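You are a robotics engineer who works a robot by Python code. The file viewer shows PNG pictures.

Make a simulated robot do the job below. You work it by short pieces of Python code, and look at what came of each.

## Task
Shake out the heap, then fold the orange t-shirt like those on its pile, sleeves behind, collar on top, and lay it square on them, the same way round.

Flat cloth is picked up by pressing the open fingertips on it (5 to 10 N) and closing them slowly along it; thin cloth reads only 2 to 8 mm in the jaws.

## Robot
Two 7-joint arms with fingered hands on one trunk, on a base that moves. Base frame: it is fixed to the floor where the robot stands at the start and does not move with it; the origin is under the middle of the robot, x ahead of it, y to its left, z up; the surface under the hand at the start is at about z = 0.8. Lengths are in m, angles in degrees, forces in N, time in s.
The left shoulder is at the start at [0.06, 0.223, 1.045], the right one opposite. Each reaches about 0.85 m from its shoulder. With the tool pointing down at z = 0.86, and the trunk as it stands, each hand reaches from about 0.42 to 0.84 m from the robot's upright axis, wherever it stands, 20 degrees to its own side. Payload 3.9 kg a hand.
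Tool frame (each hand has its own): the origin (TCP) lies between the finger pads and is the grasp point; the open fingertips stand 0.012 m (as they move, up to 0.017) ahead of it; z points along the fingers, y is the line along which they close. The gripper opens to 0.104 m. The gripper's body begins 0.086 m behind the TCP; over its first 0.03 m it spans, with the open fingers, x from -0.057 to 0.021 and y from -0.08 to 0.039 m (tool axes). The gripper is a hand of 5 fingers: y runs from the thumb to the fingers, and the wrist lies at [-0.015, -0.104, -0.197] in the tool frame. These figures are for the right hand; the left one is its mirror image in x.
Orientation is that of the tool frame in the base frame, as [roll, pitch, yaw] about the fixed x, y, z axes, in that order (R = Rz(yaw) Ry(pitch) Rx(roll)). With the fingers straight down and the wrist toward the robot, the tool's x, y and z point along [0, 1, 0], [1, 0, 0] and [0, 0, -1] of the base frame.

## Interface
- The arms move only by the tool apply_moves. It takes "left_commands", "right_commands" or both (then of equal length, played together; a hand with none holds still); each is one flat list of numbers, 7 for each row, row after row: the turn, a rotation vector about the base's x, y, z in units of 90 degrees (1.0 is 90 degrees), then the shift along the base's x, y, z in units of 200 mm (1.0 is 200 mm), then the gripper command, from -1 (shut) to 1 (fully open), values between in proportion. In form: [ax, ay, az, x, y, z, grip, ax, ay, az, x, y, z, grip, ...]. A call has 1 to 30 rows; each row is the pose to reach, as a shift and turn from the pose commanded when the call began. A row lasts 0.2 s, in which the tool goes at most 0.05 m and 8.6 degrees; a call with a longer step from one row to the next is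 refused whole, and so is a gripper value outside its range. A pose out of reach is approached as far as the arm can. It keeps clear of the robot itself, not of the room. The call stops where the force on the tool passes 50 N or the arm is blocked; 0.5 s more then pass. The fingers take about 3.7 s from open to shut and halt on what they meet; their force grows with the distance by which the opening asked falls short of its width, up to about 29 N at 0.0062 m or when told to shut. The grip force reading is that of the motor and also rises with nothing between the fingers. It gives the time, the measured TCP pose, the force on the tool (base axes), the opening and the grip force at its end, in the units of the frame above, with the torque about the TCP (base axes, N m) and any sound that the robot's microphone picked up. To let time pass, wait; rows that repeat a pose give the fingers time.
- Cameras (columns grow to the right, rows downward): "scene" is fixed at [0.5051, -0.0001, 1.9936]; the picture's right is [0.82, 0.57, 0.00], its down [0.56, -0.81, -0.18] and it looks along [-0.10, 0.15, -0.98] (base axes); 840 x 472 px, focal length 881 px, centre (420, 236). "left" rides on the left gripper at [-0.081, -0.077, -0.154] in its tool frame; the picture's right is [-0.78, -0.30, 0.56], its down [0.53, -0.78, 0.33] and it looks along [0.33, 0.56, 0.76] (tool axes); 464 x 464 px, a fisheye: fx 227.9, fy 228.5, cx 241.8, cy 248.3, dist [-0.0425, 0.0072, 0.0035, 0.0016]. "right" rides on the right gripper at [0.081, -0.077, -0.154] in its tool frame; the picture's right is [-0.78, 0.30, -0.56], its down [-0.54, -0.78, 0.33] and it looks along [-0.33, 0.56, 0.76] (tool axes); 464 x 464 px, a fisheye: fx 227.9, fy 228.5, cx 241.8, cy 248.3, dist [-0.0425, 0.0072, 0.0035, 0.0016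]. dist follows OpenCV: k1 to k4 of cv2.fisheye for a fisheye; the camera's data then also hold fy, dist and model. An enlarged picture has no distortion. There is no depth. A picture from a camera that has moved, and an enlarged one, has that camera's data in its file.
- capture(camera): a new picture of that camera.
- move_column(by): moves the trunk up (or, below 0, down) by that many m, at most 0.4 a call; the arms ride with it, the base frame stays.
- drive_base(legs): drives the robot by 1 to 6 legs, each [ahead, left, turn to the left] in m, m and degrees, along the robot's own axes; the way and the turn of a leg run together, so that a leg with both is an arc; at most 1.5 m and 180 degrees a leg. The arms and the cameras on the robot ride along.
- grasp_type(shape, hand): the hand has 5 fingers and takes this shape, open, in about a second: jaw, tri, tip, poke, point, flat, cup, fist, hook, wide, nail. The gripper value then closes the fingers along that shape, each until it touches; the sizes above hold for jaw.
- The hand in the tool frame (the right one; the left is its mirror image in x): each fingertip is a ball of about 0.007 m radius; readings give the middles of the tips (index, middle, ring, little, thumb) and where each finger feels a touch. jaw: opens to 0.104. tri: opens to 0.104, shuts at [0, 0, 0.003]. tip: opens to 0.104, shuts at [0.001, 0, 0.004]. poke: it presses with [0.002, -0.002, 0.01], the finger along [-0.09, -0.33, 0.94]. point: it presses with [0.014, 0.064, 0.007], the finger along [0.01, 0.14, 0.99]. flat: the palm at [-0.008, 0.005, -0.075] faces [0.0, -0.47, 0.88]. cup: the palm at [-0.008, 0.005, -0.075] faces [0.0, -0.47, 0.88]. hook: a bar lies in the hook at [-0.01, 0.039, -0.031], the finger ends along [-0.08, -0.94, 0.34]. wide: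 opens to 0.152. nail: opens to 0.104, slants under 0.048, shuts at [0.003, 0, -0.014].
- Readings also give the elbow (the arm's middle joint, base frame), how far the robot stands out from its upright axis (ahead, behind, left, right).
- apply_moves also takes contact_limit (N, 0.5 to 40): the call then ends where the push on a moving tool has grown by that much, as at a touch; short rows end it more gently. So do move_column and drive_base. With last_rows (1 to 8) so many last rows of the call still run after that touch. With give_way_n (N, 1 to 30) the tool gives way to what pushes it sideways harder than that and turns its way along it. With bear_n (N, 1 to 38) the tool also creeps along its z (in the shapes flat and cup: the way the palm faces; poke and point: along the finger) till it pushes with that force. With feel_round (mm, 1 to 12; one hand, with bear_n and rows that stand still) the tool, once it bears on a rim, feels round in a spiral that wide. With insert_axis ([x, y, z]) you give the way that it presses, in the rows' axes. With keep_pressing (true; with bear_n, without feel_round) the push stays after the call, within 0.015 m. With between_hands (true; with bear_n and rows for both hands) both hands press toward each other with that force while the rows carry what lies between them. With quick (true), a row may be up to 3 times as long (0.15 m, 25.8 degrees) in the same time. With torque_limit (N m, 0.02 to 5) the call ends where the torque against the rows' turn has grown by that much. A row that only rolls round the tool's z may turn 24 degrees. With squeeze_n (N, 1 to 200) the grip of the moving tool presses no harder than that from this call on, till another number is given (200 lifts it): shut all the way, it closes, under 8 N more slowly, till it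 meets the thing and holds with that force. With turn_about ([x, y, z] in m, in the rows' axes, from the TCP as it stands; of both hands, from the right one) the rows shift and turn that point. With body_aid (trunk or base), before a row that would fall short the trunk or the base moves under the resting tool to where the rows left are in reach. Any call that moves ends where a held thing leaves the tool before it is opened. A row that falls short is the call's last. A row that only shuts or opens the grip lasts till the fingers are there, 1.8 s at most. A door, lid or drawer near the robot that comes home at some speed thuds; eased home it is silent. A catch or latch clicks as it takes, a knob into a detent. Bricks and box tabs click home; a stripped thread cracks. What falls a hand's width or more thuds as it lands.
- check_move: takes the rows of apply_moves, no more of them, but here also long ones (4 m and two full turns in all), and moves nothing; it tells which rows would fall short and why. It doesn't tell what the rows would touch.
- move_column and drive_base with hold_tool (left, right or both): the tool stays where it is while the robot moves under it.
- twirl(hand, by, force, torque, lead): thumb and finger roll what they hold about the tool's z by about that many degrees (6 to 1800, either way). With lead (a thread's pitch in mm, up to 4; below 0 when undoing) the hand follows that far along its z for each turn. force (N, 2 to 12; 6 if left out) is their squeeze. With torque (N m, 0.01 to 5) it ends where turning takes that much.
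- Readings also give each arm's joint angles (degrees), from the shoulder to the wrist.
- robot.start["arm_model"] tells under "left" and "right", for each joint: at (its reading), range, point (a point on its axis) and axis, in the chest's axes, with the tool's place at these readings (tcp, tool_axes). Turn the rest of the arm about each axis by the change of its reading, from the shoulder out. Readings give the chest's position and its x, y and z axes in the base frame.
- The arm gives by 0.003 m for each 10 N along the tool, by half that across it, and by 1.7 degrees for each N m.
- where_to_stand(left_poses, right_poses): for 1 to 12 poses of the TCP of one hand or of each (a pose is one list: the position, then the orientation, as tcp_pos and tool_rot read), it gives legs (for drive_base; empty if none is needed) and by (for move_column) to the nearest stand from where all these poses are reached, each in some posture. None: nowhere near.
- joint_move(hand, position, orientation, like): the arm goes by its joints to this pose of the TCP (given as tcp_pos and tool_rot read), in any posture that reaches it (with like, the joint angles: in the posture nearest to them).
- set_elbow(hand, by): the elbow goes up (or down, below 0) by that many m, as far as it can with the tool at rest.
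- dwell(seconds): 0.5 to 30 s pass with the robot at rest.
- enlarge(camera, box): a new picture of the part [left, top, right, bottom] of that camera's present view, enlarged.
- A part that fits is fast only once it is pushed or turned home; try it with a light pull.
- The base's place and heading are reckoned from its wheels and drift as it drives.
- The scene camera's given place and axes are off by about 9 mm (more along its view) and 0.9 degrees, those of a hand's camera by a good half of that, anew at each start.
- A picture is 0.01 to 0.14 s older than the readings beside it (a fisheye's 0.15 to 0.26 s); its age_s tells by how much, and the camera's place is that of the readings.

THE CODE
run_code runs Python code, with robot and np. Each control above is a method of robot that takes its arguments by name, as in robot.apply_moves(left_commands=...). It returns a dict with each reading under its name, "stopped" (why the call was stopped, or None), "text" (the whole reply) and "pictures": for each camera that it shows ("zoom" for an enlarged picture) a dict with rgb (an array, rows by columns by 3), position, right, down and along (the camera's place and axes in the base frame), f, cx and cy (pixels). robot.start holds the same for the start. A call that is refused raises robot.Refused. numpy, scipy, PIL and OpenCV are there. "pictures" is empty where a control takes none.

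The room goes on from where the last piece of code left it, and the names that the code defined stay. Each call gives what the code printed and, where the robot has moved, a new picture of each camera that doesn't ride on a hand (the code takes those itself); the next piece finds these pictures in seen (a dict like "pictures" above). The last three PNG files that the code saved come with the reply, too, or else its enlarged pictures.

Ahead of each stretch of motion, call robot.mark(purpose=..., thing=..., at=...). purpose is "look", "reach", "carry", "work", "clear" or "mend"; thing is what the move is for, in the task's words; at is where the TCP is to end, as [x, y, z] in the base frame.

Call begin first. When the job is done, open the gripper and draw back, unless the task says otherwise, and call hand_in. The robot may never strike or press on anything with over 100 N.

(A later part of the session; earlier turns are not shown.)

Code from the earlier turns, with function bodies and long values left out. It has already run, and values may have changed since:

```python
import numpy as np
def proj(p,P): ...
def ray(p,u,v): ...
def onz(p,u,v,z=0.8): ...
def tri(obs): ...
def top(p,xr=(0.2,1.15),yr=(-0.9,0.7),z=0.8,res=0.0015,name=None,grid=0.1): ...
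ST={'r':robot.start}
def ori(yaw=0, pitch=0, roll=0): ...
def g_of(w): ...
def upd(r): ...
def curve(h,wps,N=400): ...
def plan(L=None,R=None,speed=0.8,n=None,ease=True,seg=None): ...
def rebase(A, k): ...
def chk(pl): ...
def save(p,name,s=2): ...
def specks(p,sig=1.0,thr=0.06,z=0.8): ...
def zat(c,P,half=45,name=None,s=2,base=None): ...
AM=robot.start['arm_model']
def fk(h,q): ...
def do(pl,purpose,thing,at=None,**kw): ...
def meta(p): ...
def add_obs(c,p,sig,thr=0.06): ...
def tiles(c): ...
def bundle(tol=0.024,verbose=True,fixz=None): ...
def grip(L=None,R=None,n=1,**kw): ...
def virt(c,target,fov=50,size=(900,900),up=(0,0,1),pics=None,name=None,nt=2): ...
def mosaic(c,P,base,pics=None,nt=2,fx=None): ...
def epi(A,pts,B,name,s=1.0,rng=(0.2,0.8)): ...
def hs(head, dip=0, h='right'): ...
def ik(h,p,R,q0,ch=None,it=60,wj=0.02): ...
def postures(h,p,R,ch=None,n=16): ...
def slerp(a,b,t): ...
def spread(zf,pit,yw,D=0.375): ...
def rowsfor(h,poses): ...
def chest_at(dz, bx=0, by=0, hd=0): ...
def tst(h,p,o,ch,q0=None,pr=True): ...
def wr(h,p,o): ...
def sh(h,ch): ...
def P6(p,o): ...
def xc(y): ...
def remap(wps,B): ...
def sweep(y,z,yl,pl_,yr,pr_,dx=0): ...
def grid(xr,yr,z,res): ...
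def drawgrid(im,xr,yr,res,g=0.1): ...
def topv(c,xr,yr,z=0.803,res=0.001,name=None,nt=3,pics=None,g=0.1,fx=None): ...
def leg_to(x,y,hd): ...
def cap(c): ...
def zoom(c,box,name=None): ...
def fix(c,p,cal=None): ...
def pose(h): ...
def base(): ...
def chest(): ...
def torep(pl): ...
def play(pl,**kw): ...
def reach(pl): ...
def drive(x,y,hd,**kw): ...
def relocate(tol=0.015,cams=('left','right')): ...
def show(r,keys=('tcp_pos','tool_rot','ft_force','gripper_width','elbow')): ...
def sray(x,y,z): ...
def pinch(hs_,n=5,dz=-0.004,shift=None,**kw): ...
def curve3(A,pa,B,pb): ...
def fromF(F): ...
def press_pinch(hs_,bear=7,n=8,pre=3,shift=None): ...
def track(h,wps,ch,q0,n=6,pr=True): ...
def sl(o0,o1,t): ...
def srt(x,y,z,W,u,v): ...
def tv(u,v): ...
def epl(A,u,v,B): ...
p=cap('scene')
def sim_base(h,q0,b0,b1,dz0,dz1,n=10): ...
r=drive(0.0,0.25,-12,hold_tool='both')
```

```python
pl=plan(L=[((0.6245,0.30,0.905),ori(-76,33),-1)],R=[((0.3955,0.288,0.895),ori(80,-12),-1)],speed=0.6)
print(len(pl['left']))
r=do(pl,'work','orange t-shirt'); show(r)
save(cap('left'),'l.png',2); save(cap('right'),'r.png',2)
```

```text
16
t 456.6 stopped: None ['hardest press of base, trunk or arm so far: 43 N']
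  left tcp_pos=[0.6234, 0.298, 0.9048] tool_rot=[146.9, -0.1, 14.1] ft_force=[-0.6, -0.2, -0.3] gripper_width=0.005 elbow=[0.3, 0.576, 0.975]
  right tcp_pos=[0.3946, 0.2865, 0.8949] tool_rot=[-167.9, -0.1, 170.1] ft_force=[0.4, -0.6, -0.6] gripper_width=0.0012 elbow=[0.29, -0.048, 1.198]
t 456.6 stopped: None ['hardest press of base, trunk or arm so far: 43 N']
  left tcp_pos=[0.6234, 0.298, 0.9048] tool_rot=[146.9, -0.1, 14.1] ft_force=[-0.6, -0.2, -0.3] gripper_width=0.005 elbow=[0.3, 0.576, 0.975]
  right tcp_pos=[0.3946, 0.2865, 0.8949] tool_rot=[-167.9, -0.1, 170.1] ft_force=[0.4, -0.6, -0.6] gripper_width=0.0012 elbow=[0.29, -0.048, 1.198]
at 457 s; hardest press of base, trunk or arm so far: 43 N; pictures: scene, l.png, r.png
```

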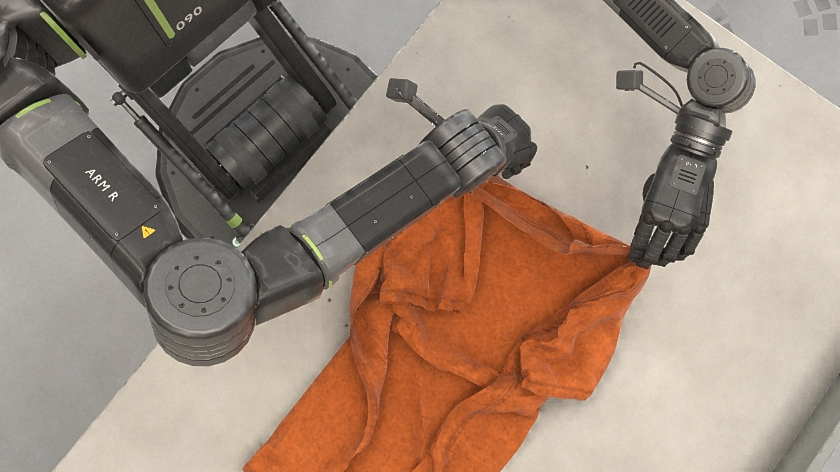

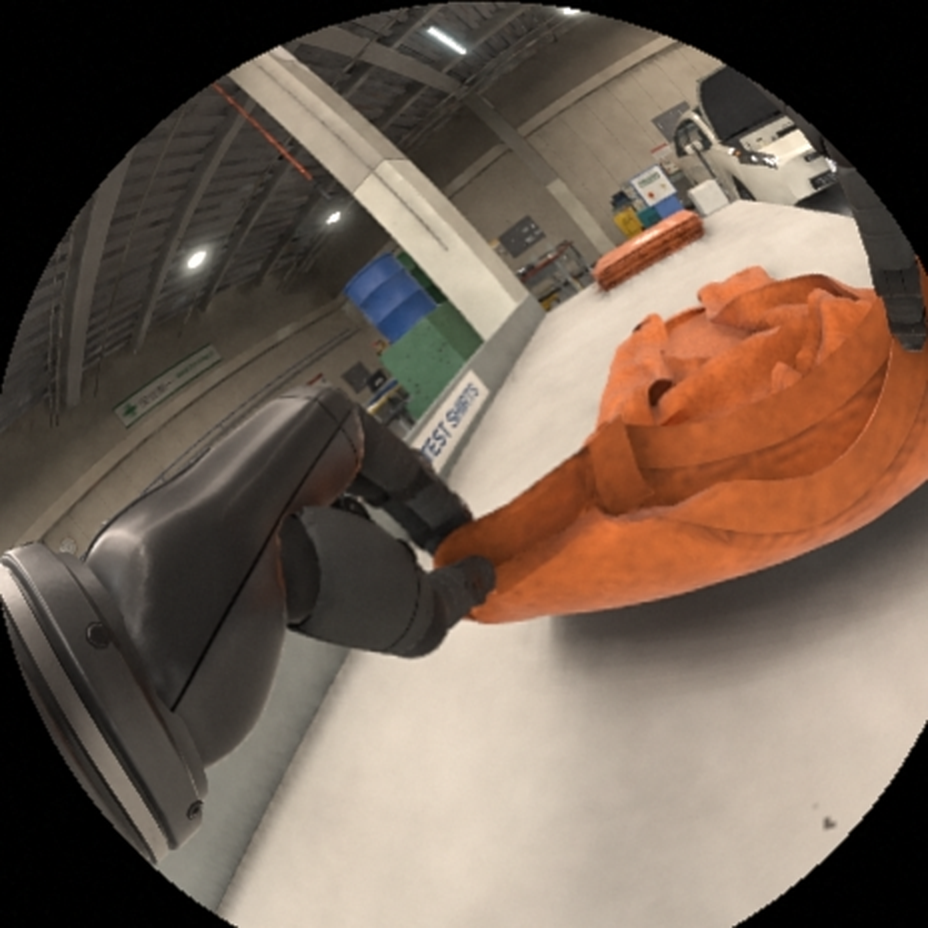

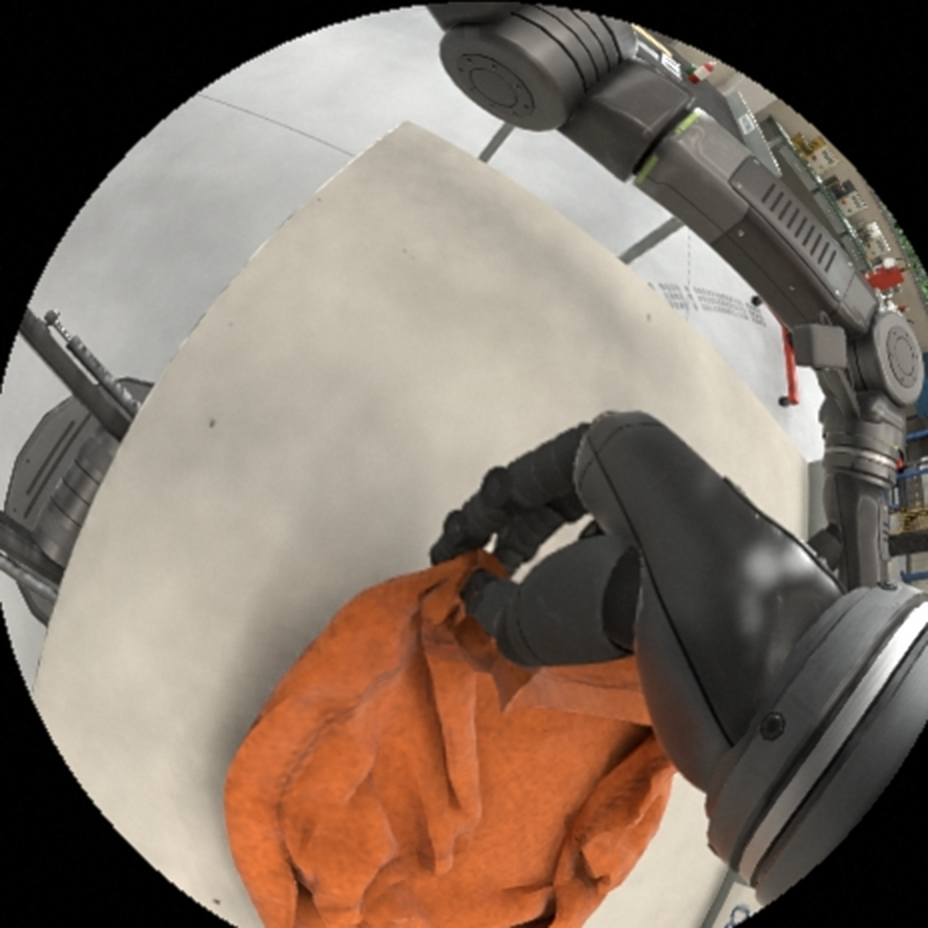

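```python
pl=plan(L=[((0.6245,0.378,0.836),ori(-76,28),-1)],R=[((0.3955,0.366,0.836),ori(80,-18),-1)],speed=0.5)
r=do(pl,'work','orange t-shirt'); 
S=fix('scene',cap('scene'))
topv('scene',(0.25,0.8),(-0.25,0.55),z=0.81,res=0.0008,name='t.png')
save(cap('left'),'l.png',2); save(cap('right'),'r.png',2)
```

```text
t 458.6 stopped: None ['hardest press of base, trunk or arm so far: 43 N']
  left tcp_pos=[0.6229, 0.3732, 0.8364] tool_rot=[152.2, 0.0, 14.0] ft_force=[-0.5, -0.7, 0.2] gripper_width=0.005 elbow=[0.291, 0.593, 0.974]
  right tcp_pos=[0.3947, 0.3614, 0.8364] tool_rot=[-162.1, 0.1, 170.0] ft_force=[0.6, -0.8, -0.3] gripper_width=0.0012 elbow=[0.295, 0.042, 1.123]
at 459 s; hardest press of base, trunk or arm so far: 43 N; pictures: scene, t.png, l.png, r.png
```

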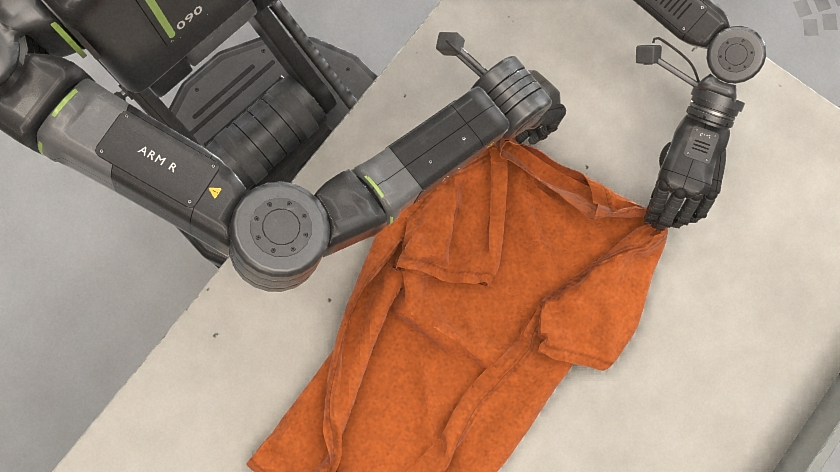

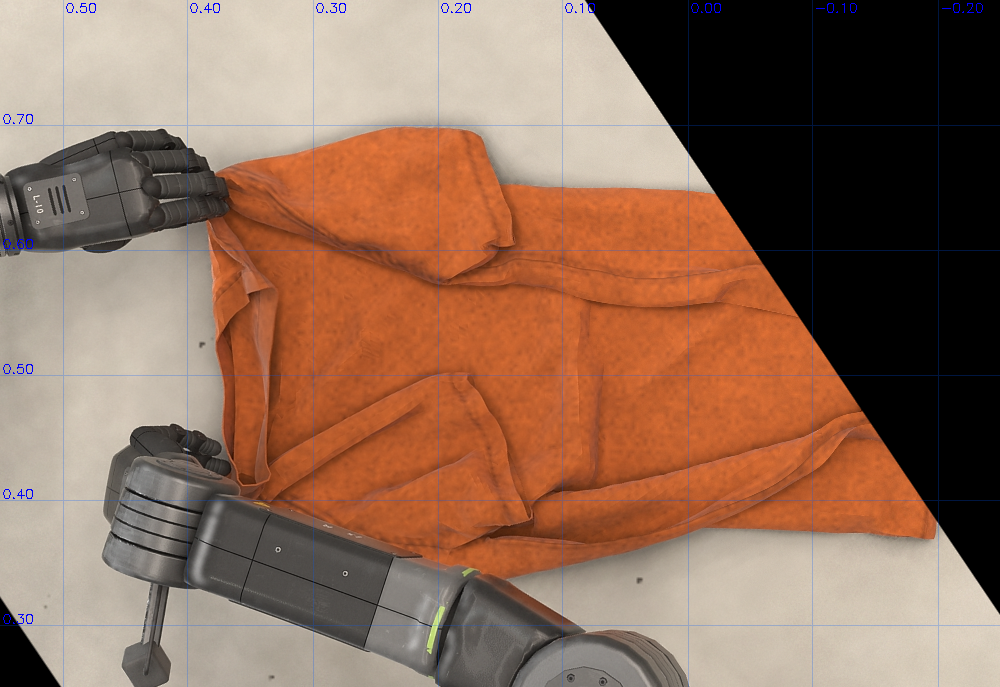

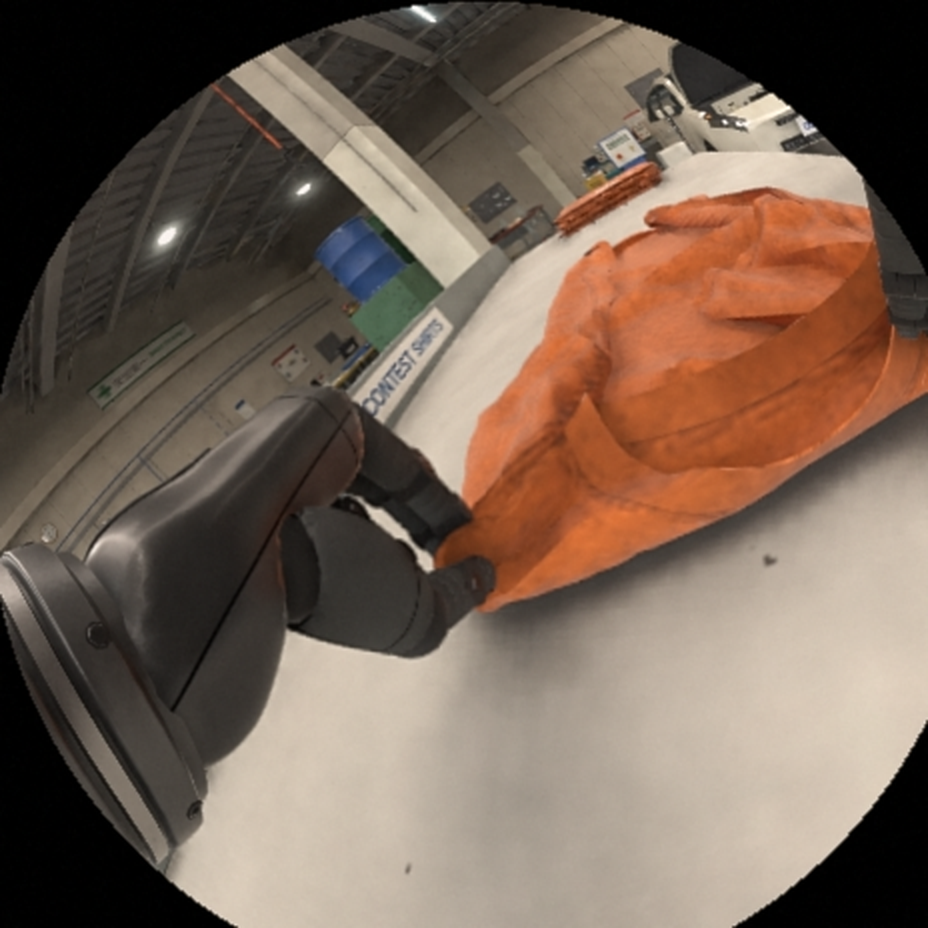

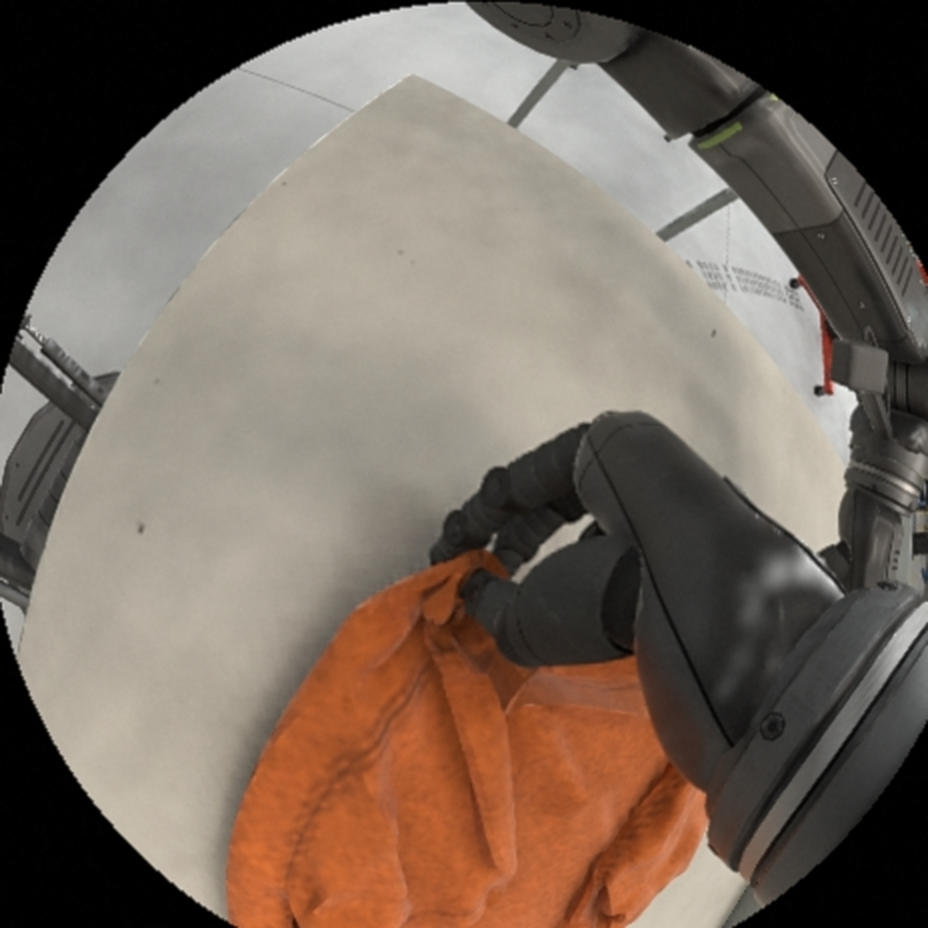

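```python
g28=g_of(0.028)
pL,oL=pose('left'); pR,oR=pose('right')
pl=plan(L=[(pL+[0,0.016,-0.003],oL,g28)],R=[(pR+[0,0.016,-0.003],oR,g28)],n=6,ease=False)
r=do(pl,'clear','orange t-shirt')
pl=plan(L=[(pL+[0,0.065,-0.008],ori(-76,22),g28),(pL+[0,0.09,0.06],ori(-76,15),g28)],R=[(pR+[0,0.065,-0.008],ori(80,-12),g28),(pR+[0,0.085,0.06],ori(76,-8),g28)],speed=0.35)
r=do(pl,'clear','orange t-shirt')
topv('scene',(0.25,0.8),(-0.25,0.55),z=0.81,res=0.0008,name='t.png')
save(cap('left'),'l.png',2); save(cap('right'),'r.png',2)
```

```text
t 460.6 stopped: None ['hardest press of base, trunk or arm so far: 43 N']
  left tcp_pos=[0.6231, 0.39, 0.8332] tool_rot=[152.2, 0.1, 14.0] ft_force=[-0.2, -0.2, 0.3] gripper_width=0.0254 elbow=[0.29, 0.598, 0.976]
  right tcp_pos=[0.3944, 0.3778, 0.8334] tool_rot=[-162.1, 0.1, 170.0] ft_force=[0.2, -0.4, -0.3] gripper_width=0.027 elbow=[0.286, 0.056, 1.085]
t 463.4 stopped: None ['hardest press of base, trunk or arm so far: 43 N']
  left tcp_pos=[0.6233, 0.463, 0.896] tool_rot=[164.8, 0.2, 13.8] ft_force=[0.0, 0.1, -0.2] gripper_width=0.0254 elbow=[0.3, 0.635, 1.023]
  right tcp_pos=[0.3956, 0.4464, 0.8963] tool_rot=[-171.9, 0.0, 165.8] ft_force=[0.5, -0.2, 0.0] gripper_width=0.0273 elbow=[0.286, 0.082, 1.104]
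at 463 s; hardest press of base, trunk or arm so far: 43 N; pictures: scene, t.png, l.png, r.png
```

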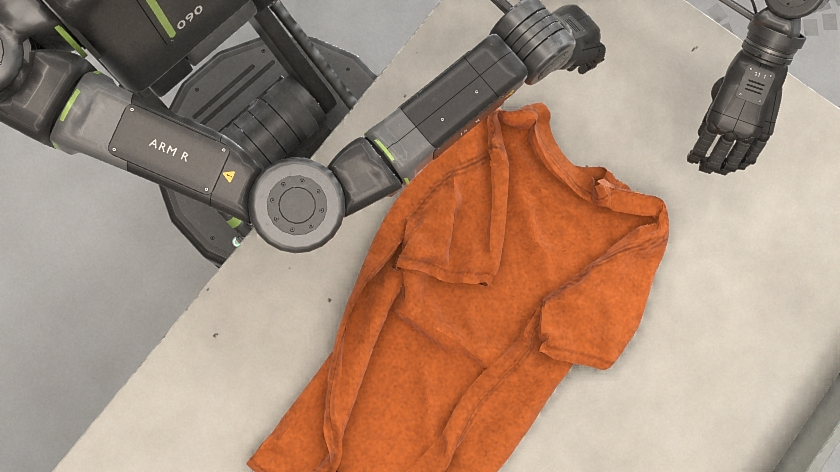

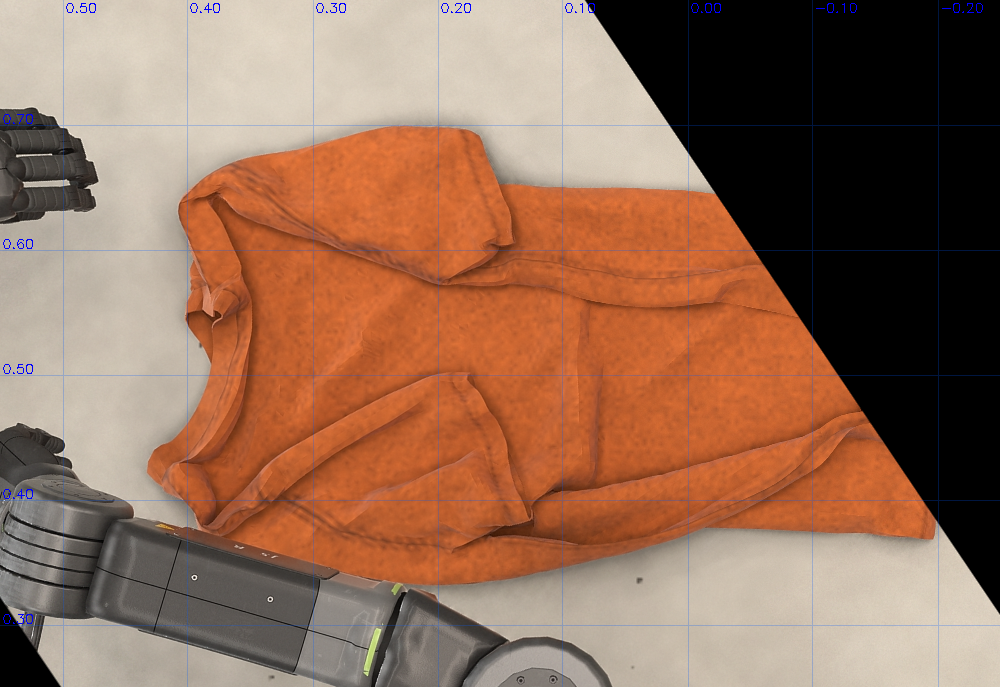

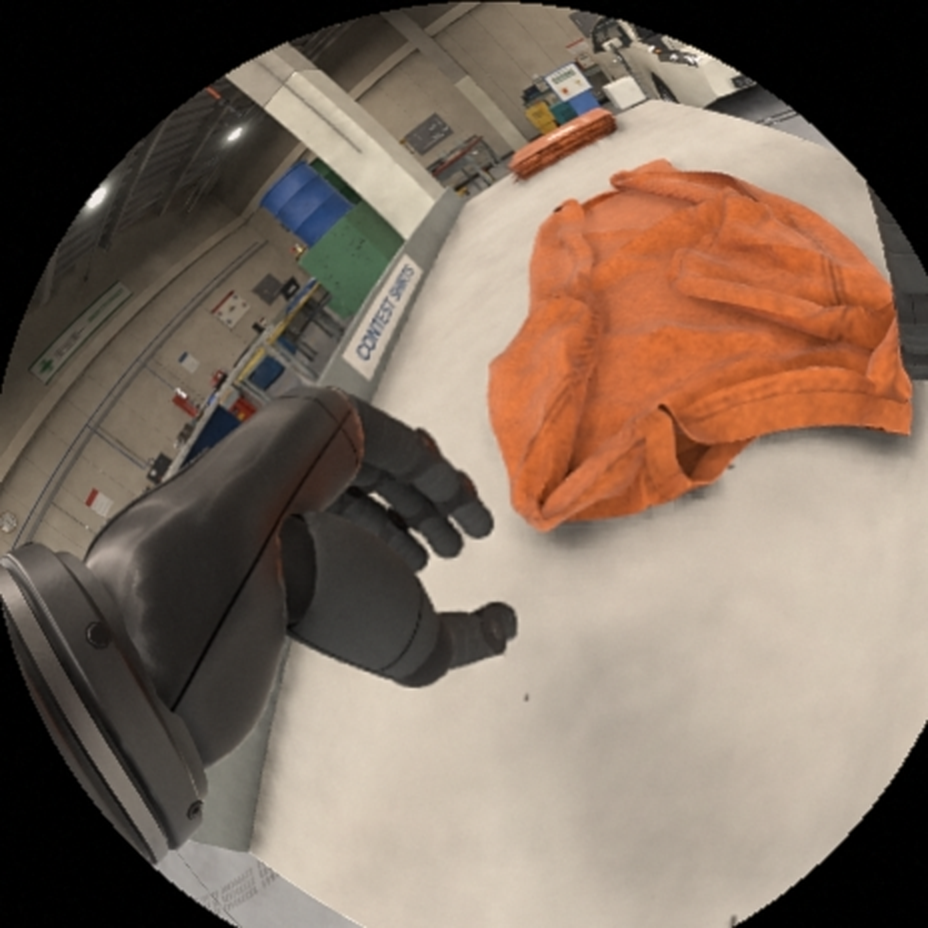

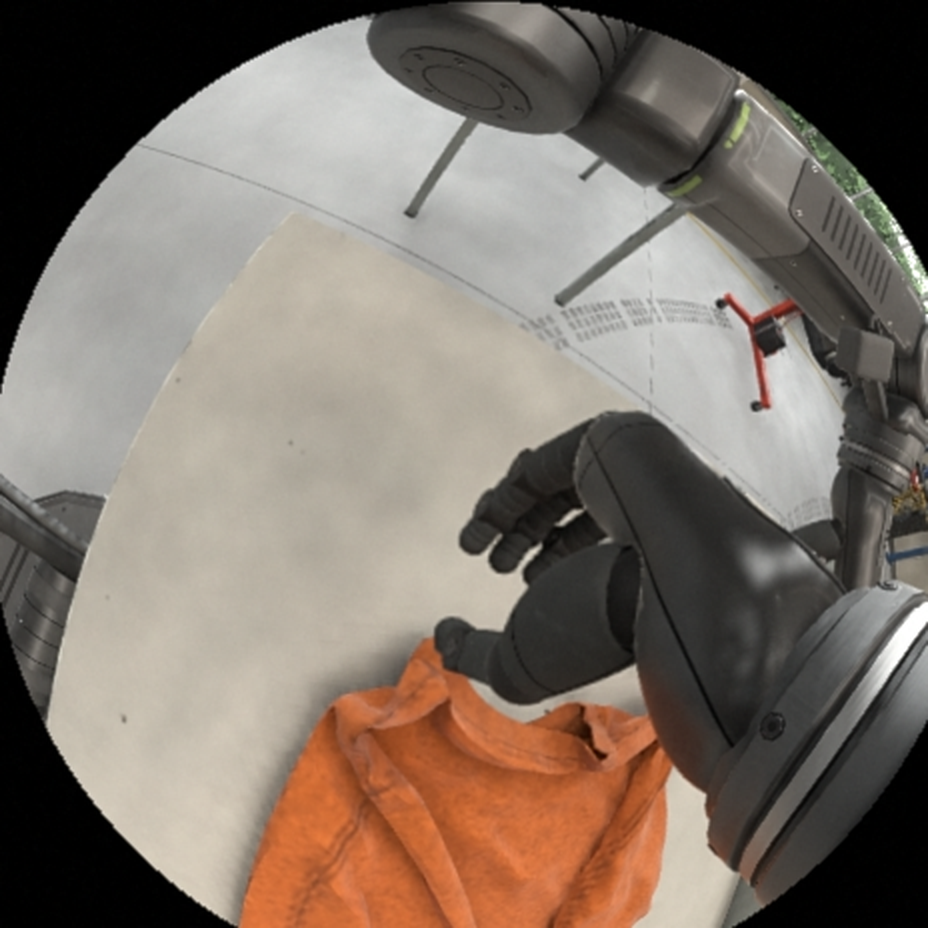

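```python
relocate()
topv('scene',(0.30,0.73),(0.05,0.48),z=0.81,res=0.0004,name='t.png',g=0.05)
V=virt('left',(0.53,0.30,0.81),fov=75,size=(1200,800),name='l.png')
V2=virt('right',(0.45,0.33,0.81),fov=80,size=(1100,900),up=(0,1,0.3),name='r.png')
```

```text
matched 10 of 10 spread [0.43 0.18] shift mm [3.2 1.2] deg -0.13 rms mm 0.82
at 463 s; hardest press of base, trunk or arm so far: 43 N; pictures: t.png, l.png, r.png
```

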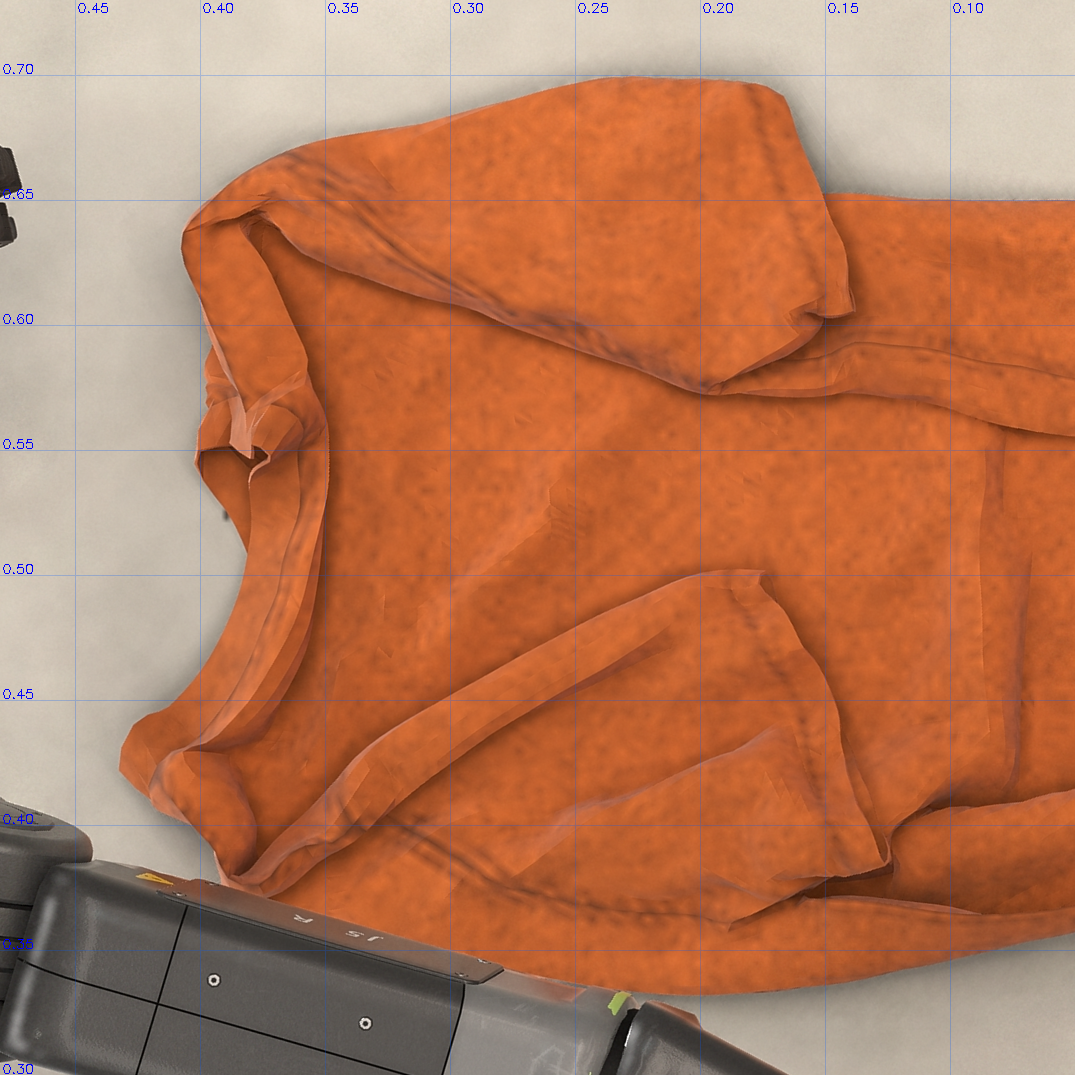

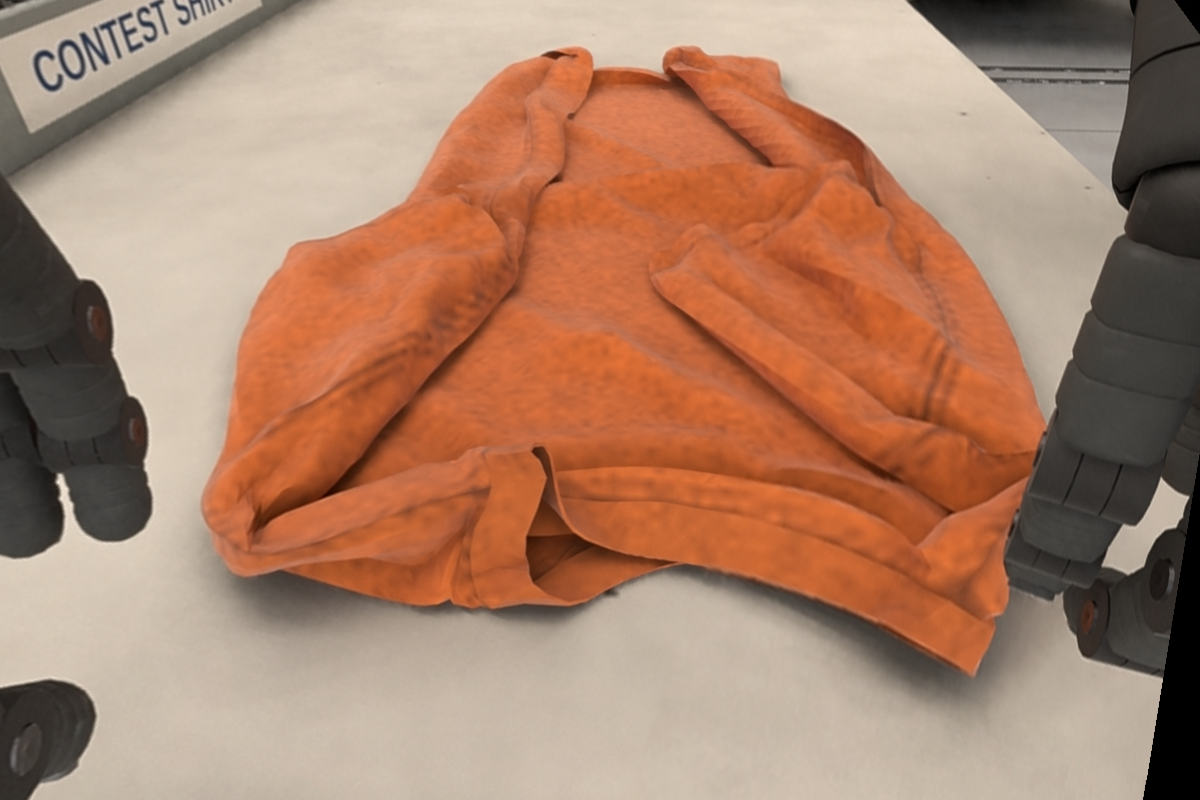

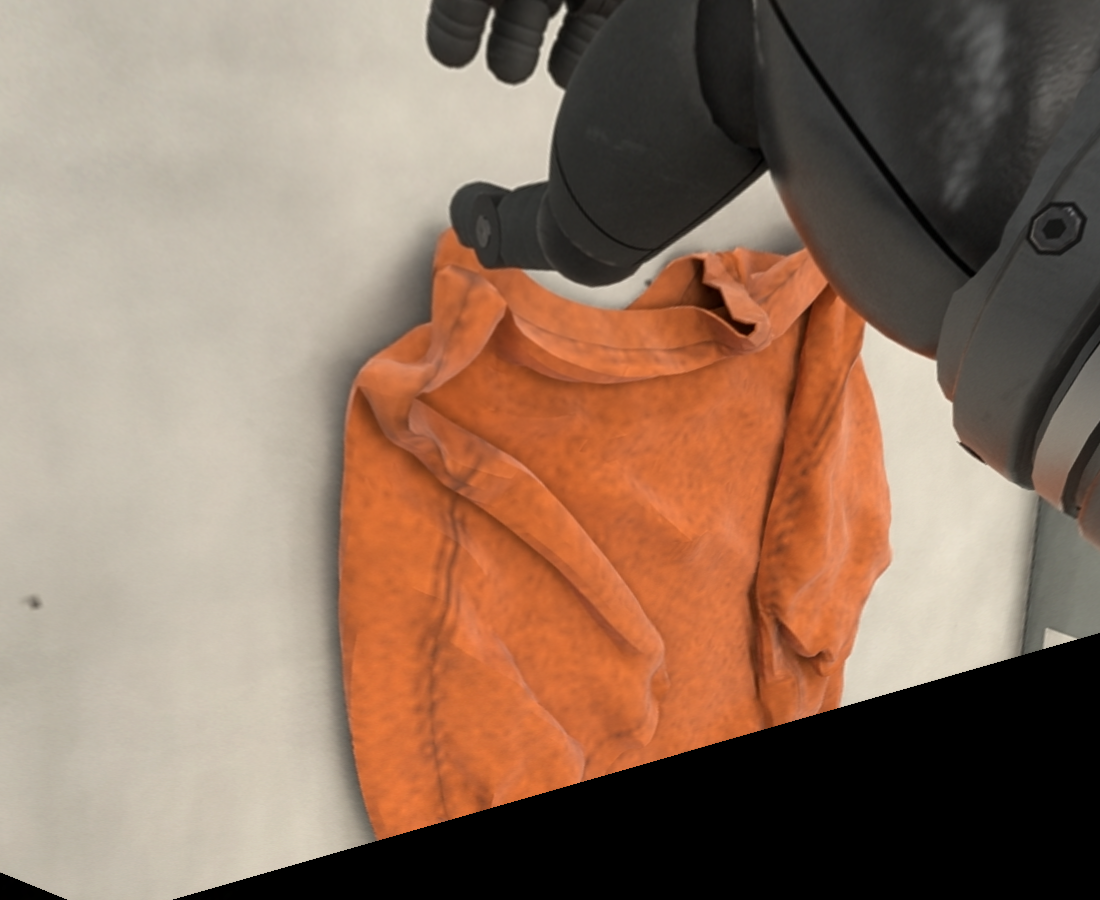

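```python
import linecache
print(plan.__code__.co_filename, press_pinch.__code__.co_filename, relocate.__code__.co_filename)
ks=[k for k in linecache.cache.keys() if not k.startswith('/usr') and 'site-packages' not in k]
print(len(ks),ks[-12:])
```

```text
code4 code79 code50
178 ['code165', 'code166', 'code167', 'code168', 'code169', 'code170', 'code171', 'code172', 'code173', 'code174', 'code175', 'code176']
at 463 s; hardest press of base, trunk or arm so far: 43 N; pictures: none, as the robot has not moved
```

```python
S=fix('scene',cap('scene'))
for name,uv,xy in [('far collar tip',(540,447),(0.541,0.373)),('near sleeve tip',(698,226),(0.498,0.174)),('near collar tip',(975,675),(0.422,0.432)),('far corner',(240,572),(0.635,0.407)),('far sleeve tip',(295,245),(0.694,0.17))]:
    print(name,*[np.round(x,4) for x in tri([(V,*uv),sray(*xy,0.81)])])
Vs=virt('left',(0.47,0.22,0.81),fov=36,size=(1200,800),name='l.png')
Vc=virt('left',(0.59,0.38,0.815),fov=50,size=(1200,800),name='l2.png')
topv('scene',(0.33,0.58),(0.08,0.40),z=0.81,res=0.0003,name='t.png',g=0.05)
```

```text
far collar tip [0.5449 0.3636 0.8406] [0.0048 0.0048]
near sleeve tip [0.4881 0.1726 0.8278] [0.0101 0.0101]
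near collar tip [0.4222 0.4308 0.8135] [0.0001 0.0001]
far corner [0.6363 0.4031 0.8252] [0.0032 0.0032]
far sleeve tip [0.6952 0.1699 0.8146] [0.002 0.002]
at 463 s; hardest press of base, trunk or arm so far: 43 N; pictures: l.png, l2.png, t.png
```

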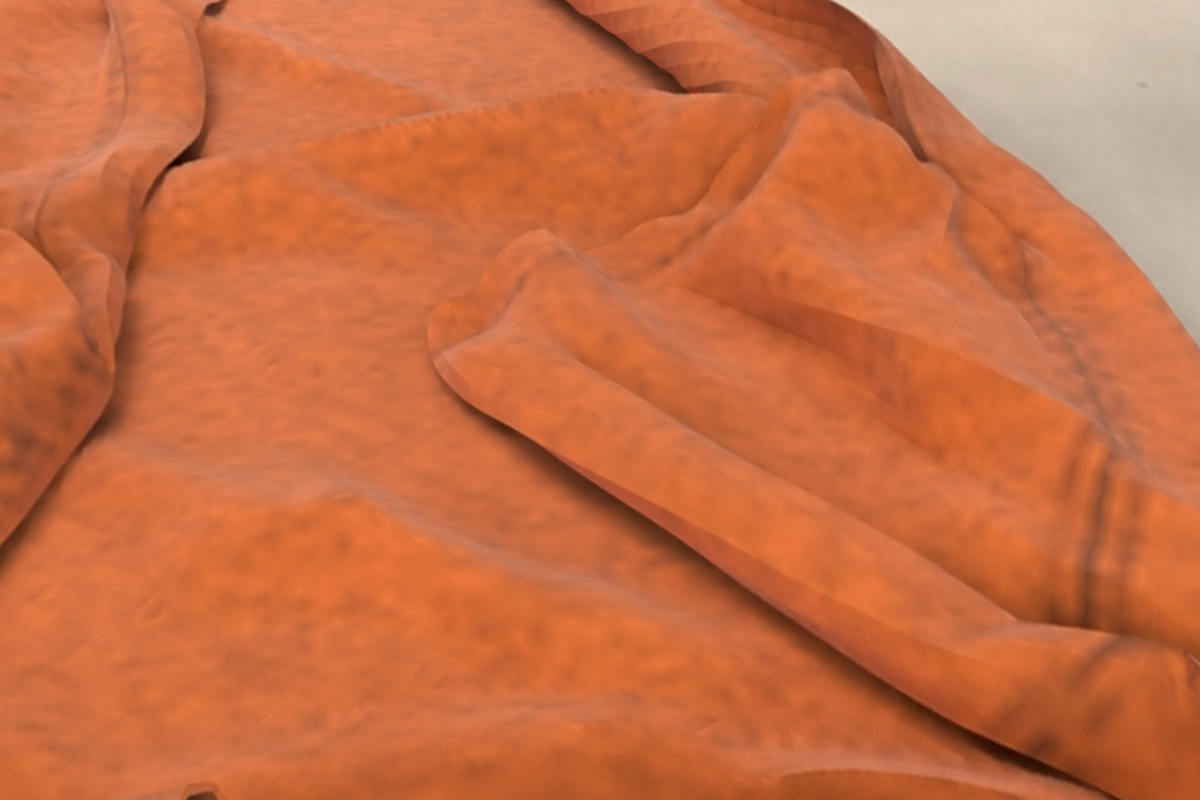

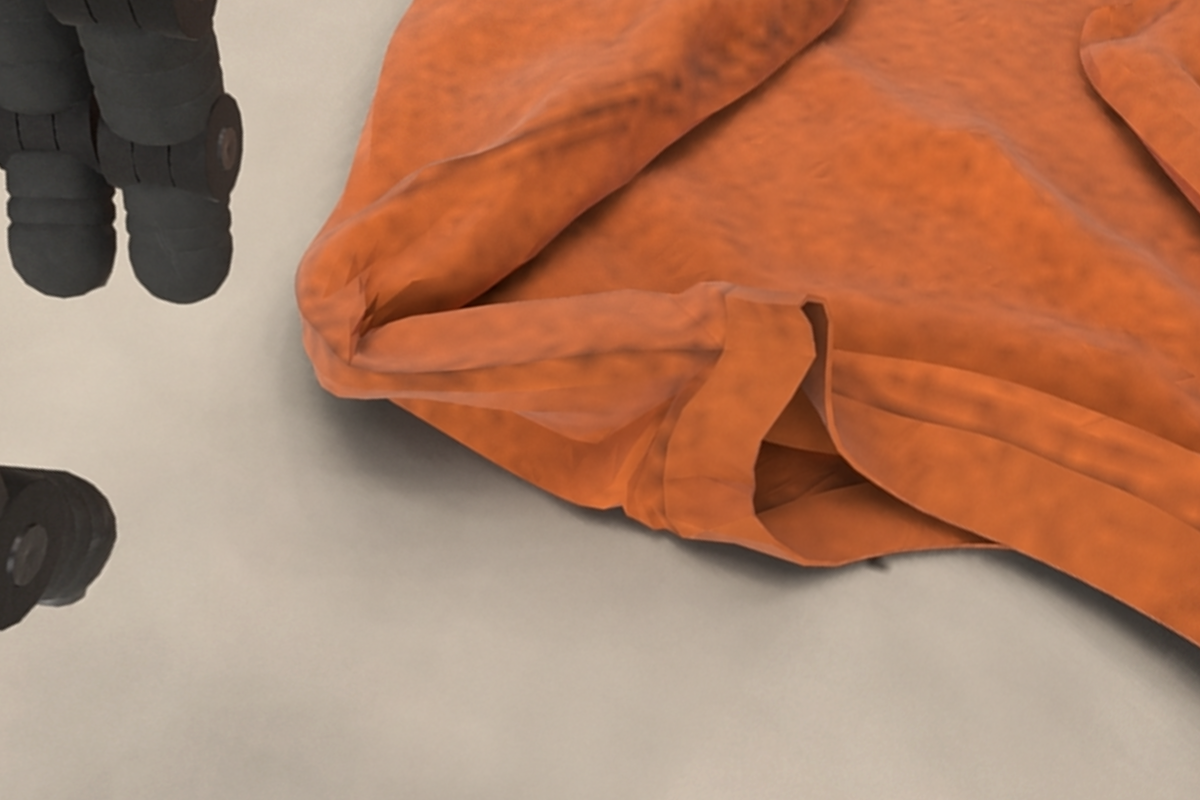

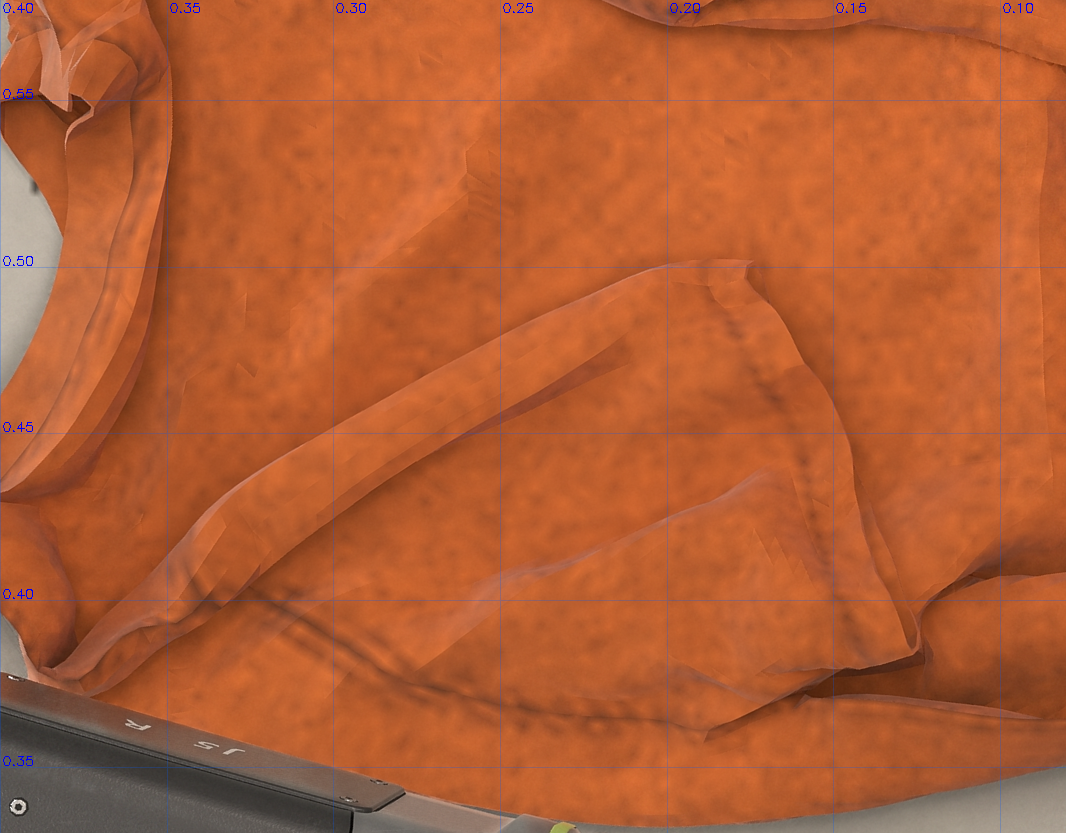

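```python
g32=g_of(0.032)
pl=plan(L=[((0.590,0.375,0.885),ori(-83,6),g28),((0.574,0.325,0.85),ori(-86,2),g28),((0.573,0.335,0.827),ori(-86,2),g28)],
        R=[((0.42,0.31,0.91),ori(52,-3),g32),((0.462,0.235,0.885),ori(32,0),g32),((0.476,0.226,0.862),ori(27,0),g32)],speed=0.7)
print(reach(pl)[0],len(pl['left']))
r=do(pl,'reach','shoulder of the orange t-shirt')
pl=plan(L=[((0.574,0.40,0.825),ori(-86,2),g28),((0.578,0.452,0.822),ori(-86,2),g28),((0.61,0.48,0.89),ori(-75,4),g28)],speed=0.4)
r=do(pl,'work','shoulder of the orange t-shirt')
topv('scene',(0.30,0.73),(0.05,0.48),z=0.81,res=0.0005,name='t.png',g=0.05)
V=virt('left',(0.53,0.30,0.81),fov=70,size=(1200,800),name='l.png')
V2=virt('right',(0.478,0.226,0.82),fov=50,size=(1000,800),name='r.png')
```

```text
True 11
t 466.5 stopped: None ['hardest press of base, trunk or arm so far: 43 N']
  left tcp_pos=[0.5684, 0.3299, 0.8271] tool_rot=[178.0, -0.2, 4.0] ft_force=[-0.6, 0.1, -0.3] gripper_width=0.0257 elbow=[0.309, 0.587, 0.993]
  right tcp_pos=[0.4716, 0.2202, 0.8618] tool_rot=[-179.7, -0.1, 117.2] ft_force=[0.1, -0.2, -0.5] gripper_width=0.0313 elbow=[0.251, -0.114, 1.07]
t 470.2 stopped: None ['hardest press of base, trunk or arm so far: 43 N']
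  left tcp_pos=[0.606, 0.4754, 0.8903] tool_rot=[175.9, 0.2, 15.0] ft_force=[-0.2, 0.1, -0.2] gripper_width=0.0257 elbow=[0.295, 0.65, 1.035]
  right tcp_pos=[0.4716, 0.2202, 0.8618] tool_rot=[-179.7, -0.1, 117.3] ft_force=[0.0, -0.1, -0.7] gripper_width=0.0313 elbow=[0.251, -0.114, 1.07]
at 470 s; hardest press of base, trunk or arm so far: 43 N; pictures: scene, t.png, l.png, r.png
```

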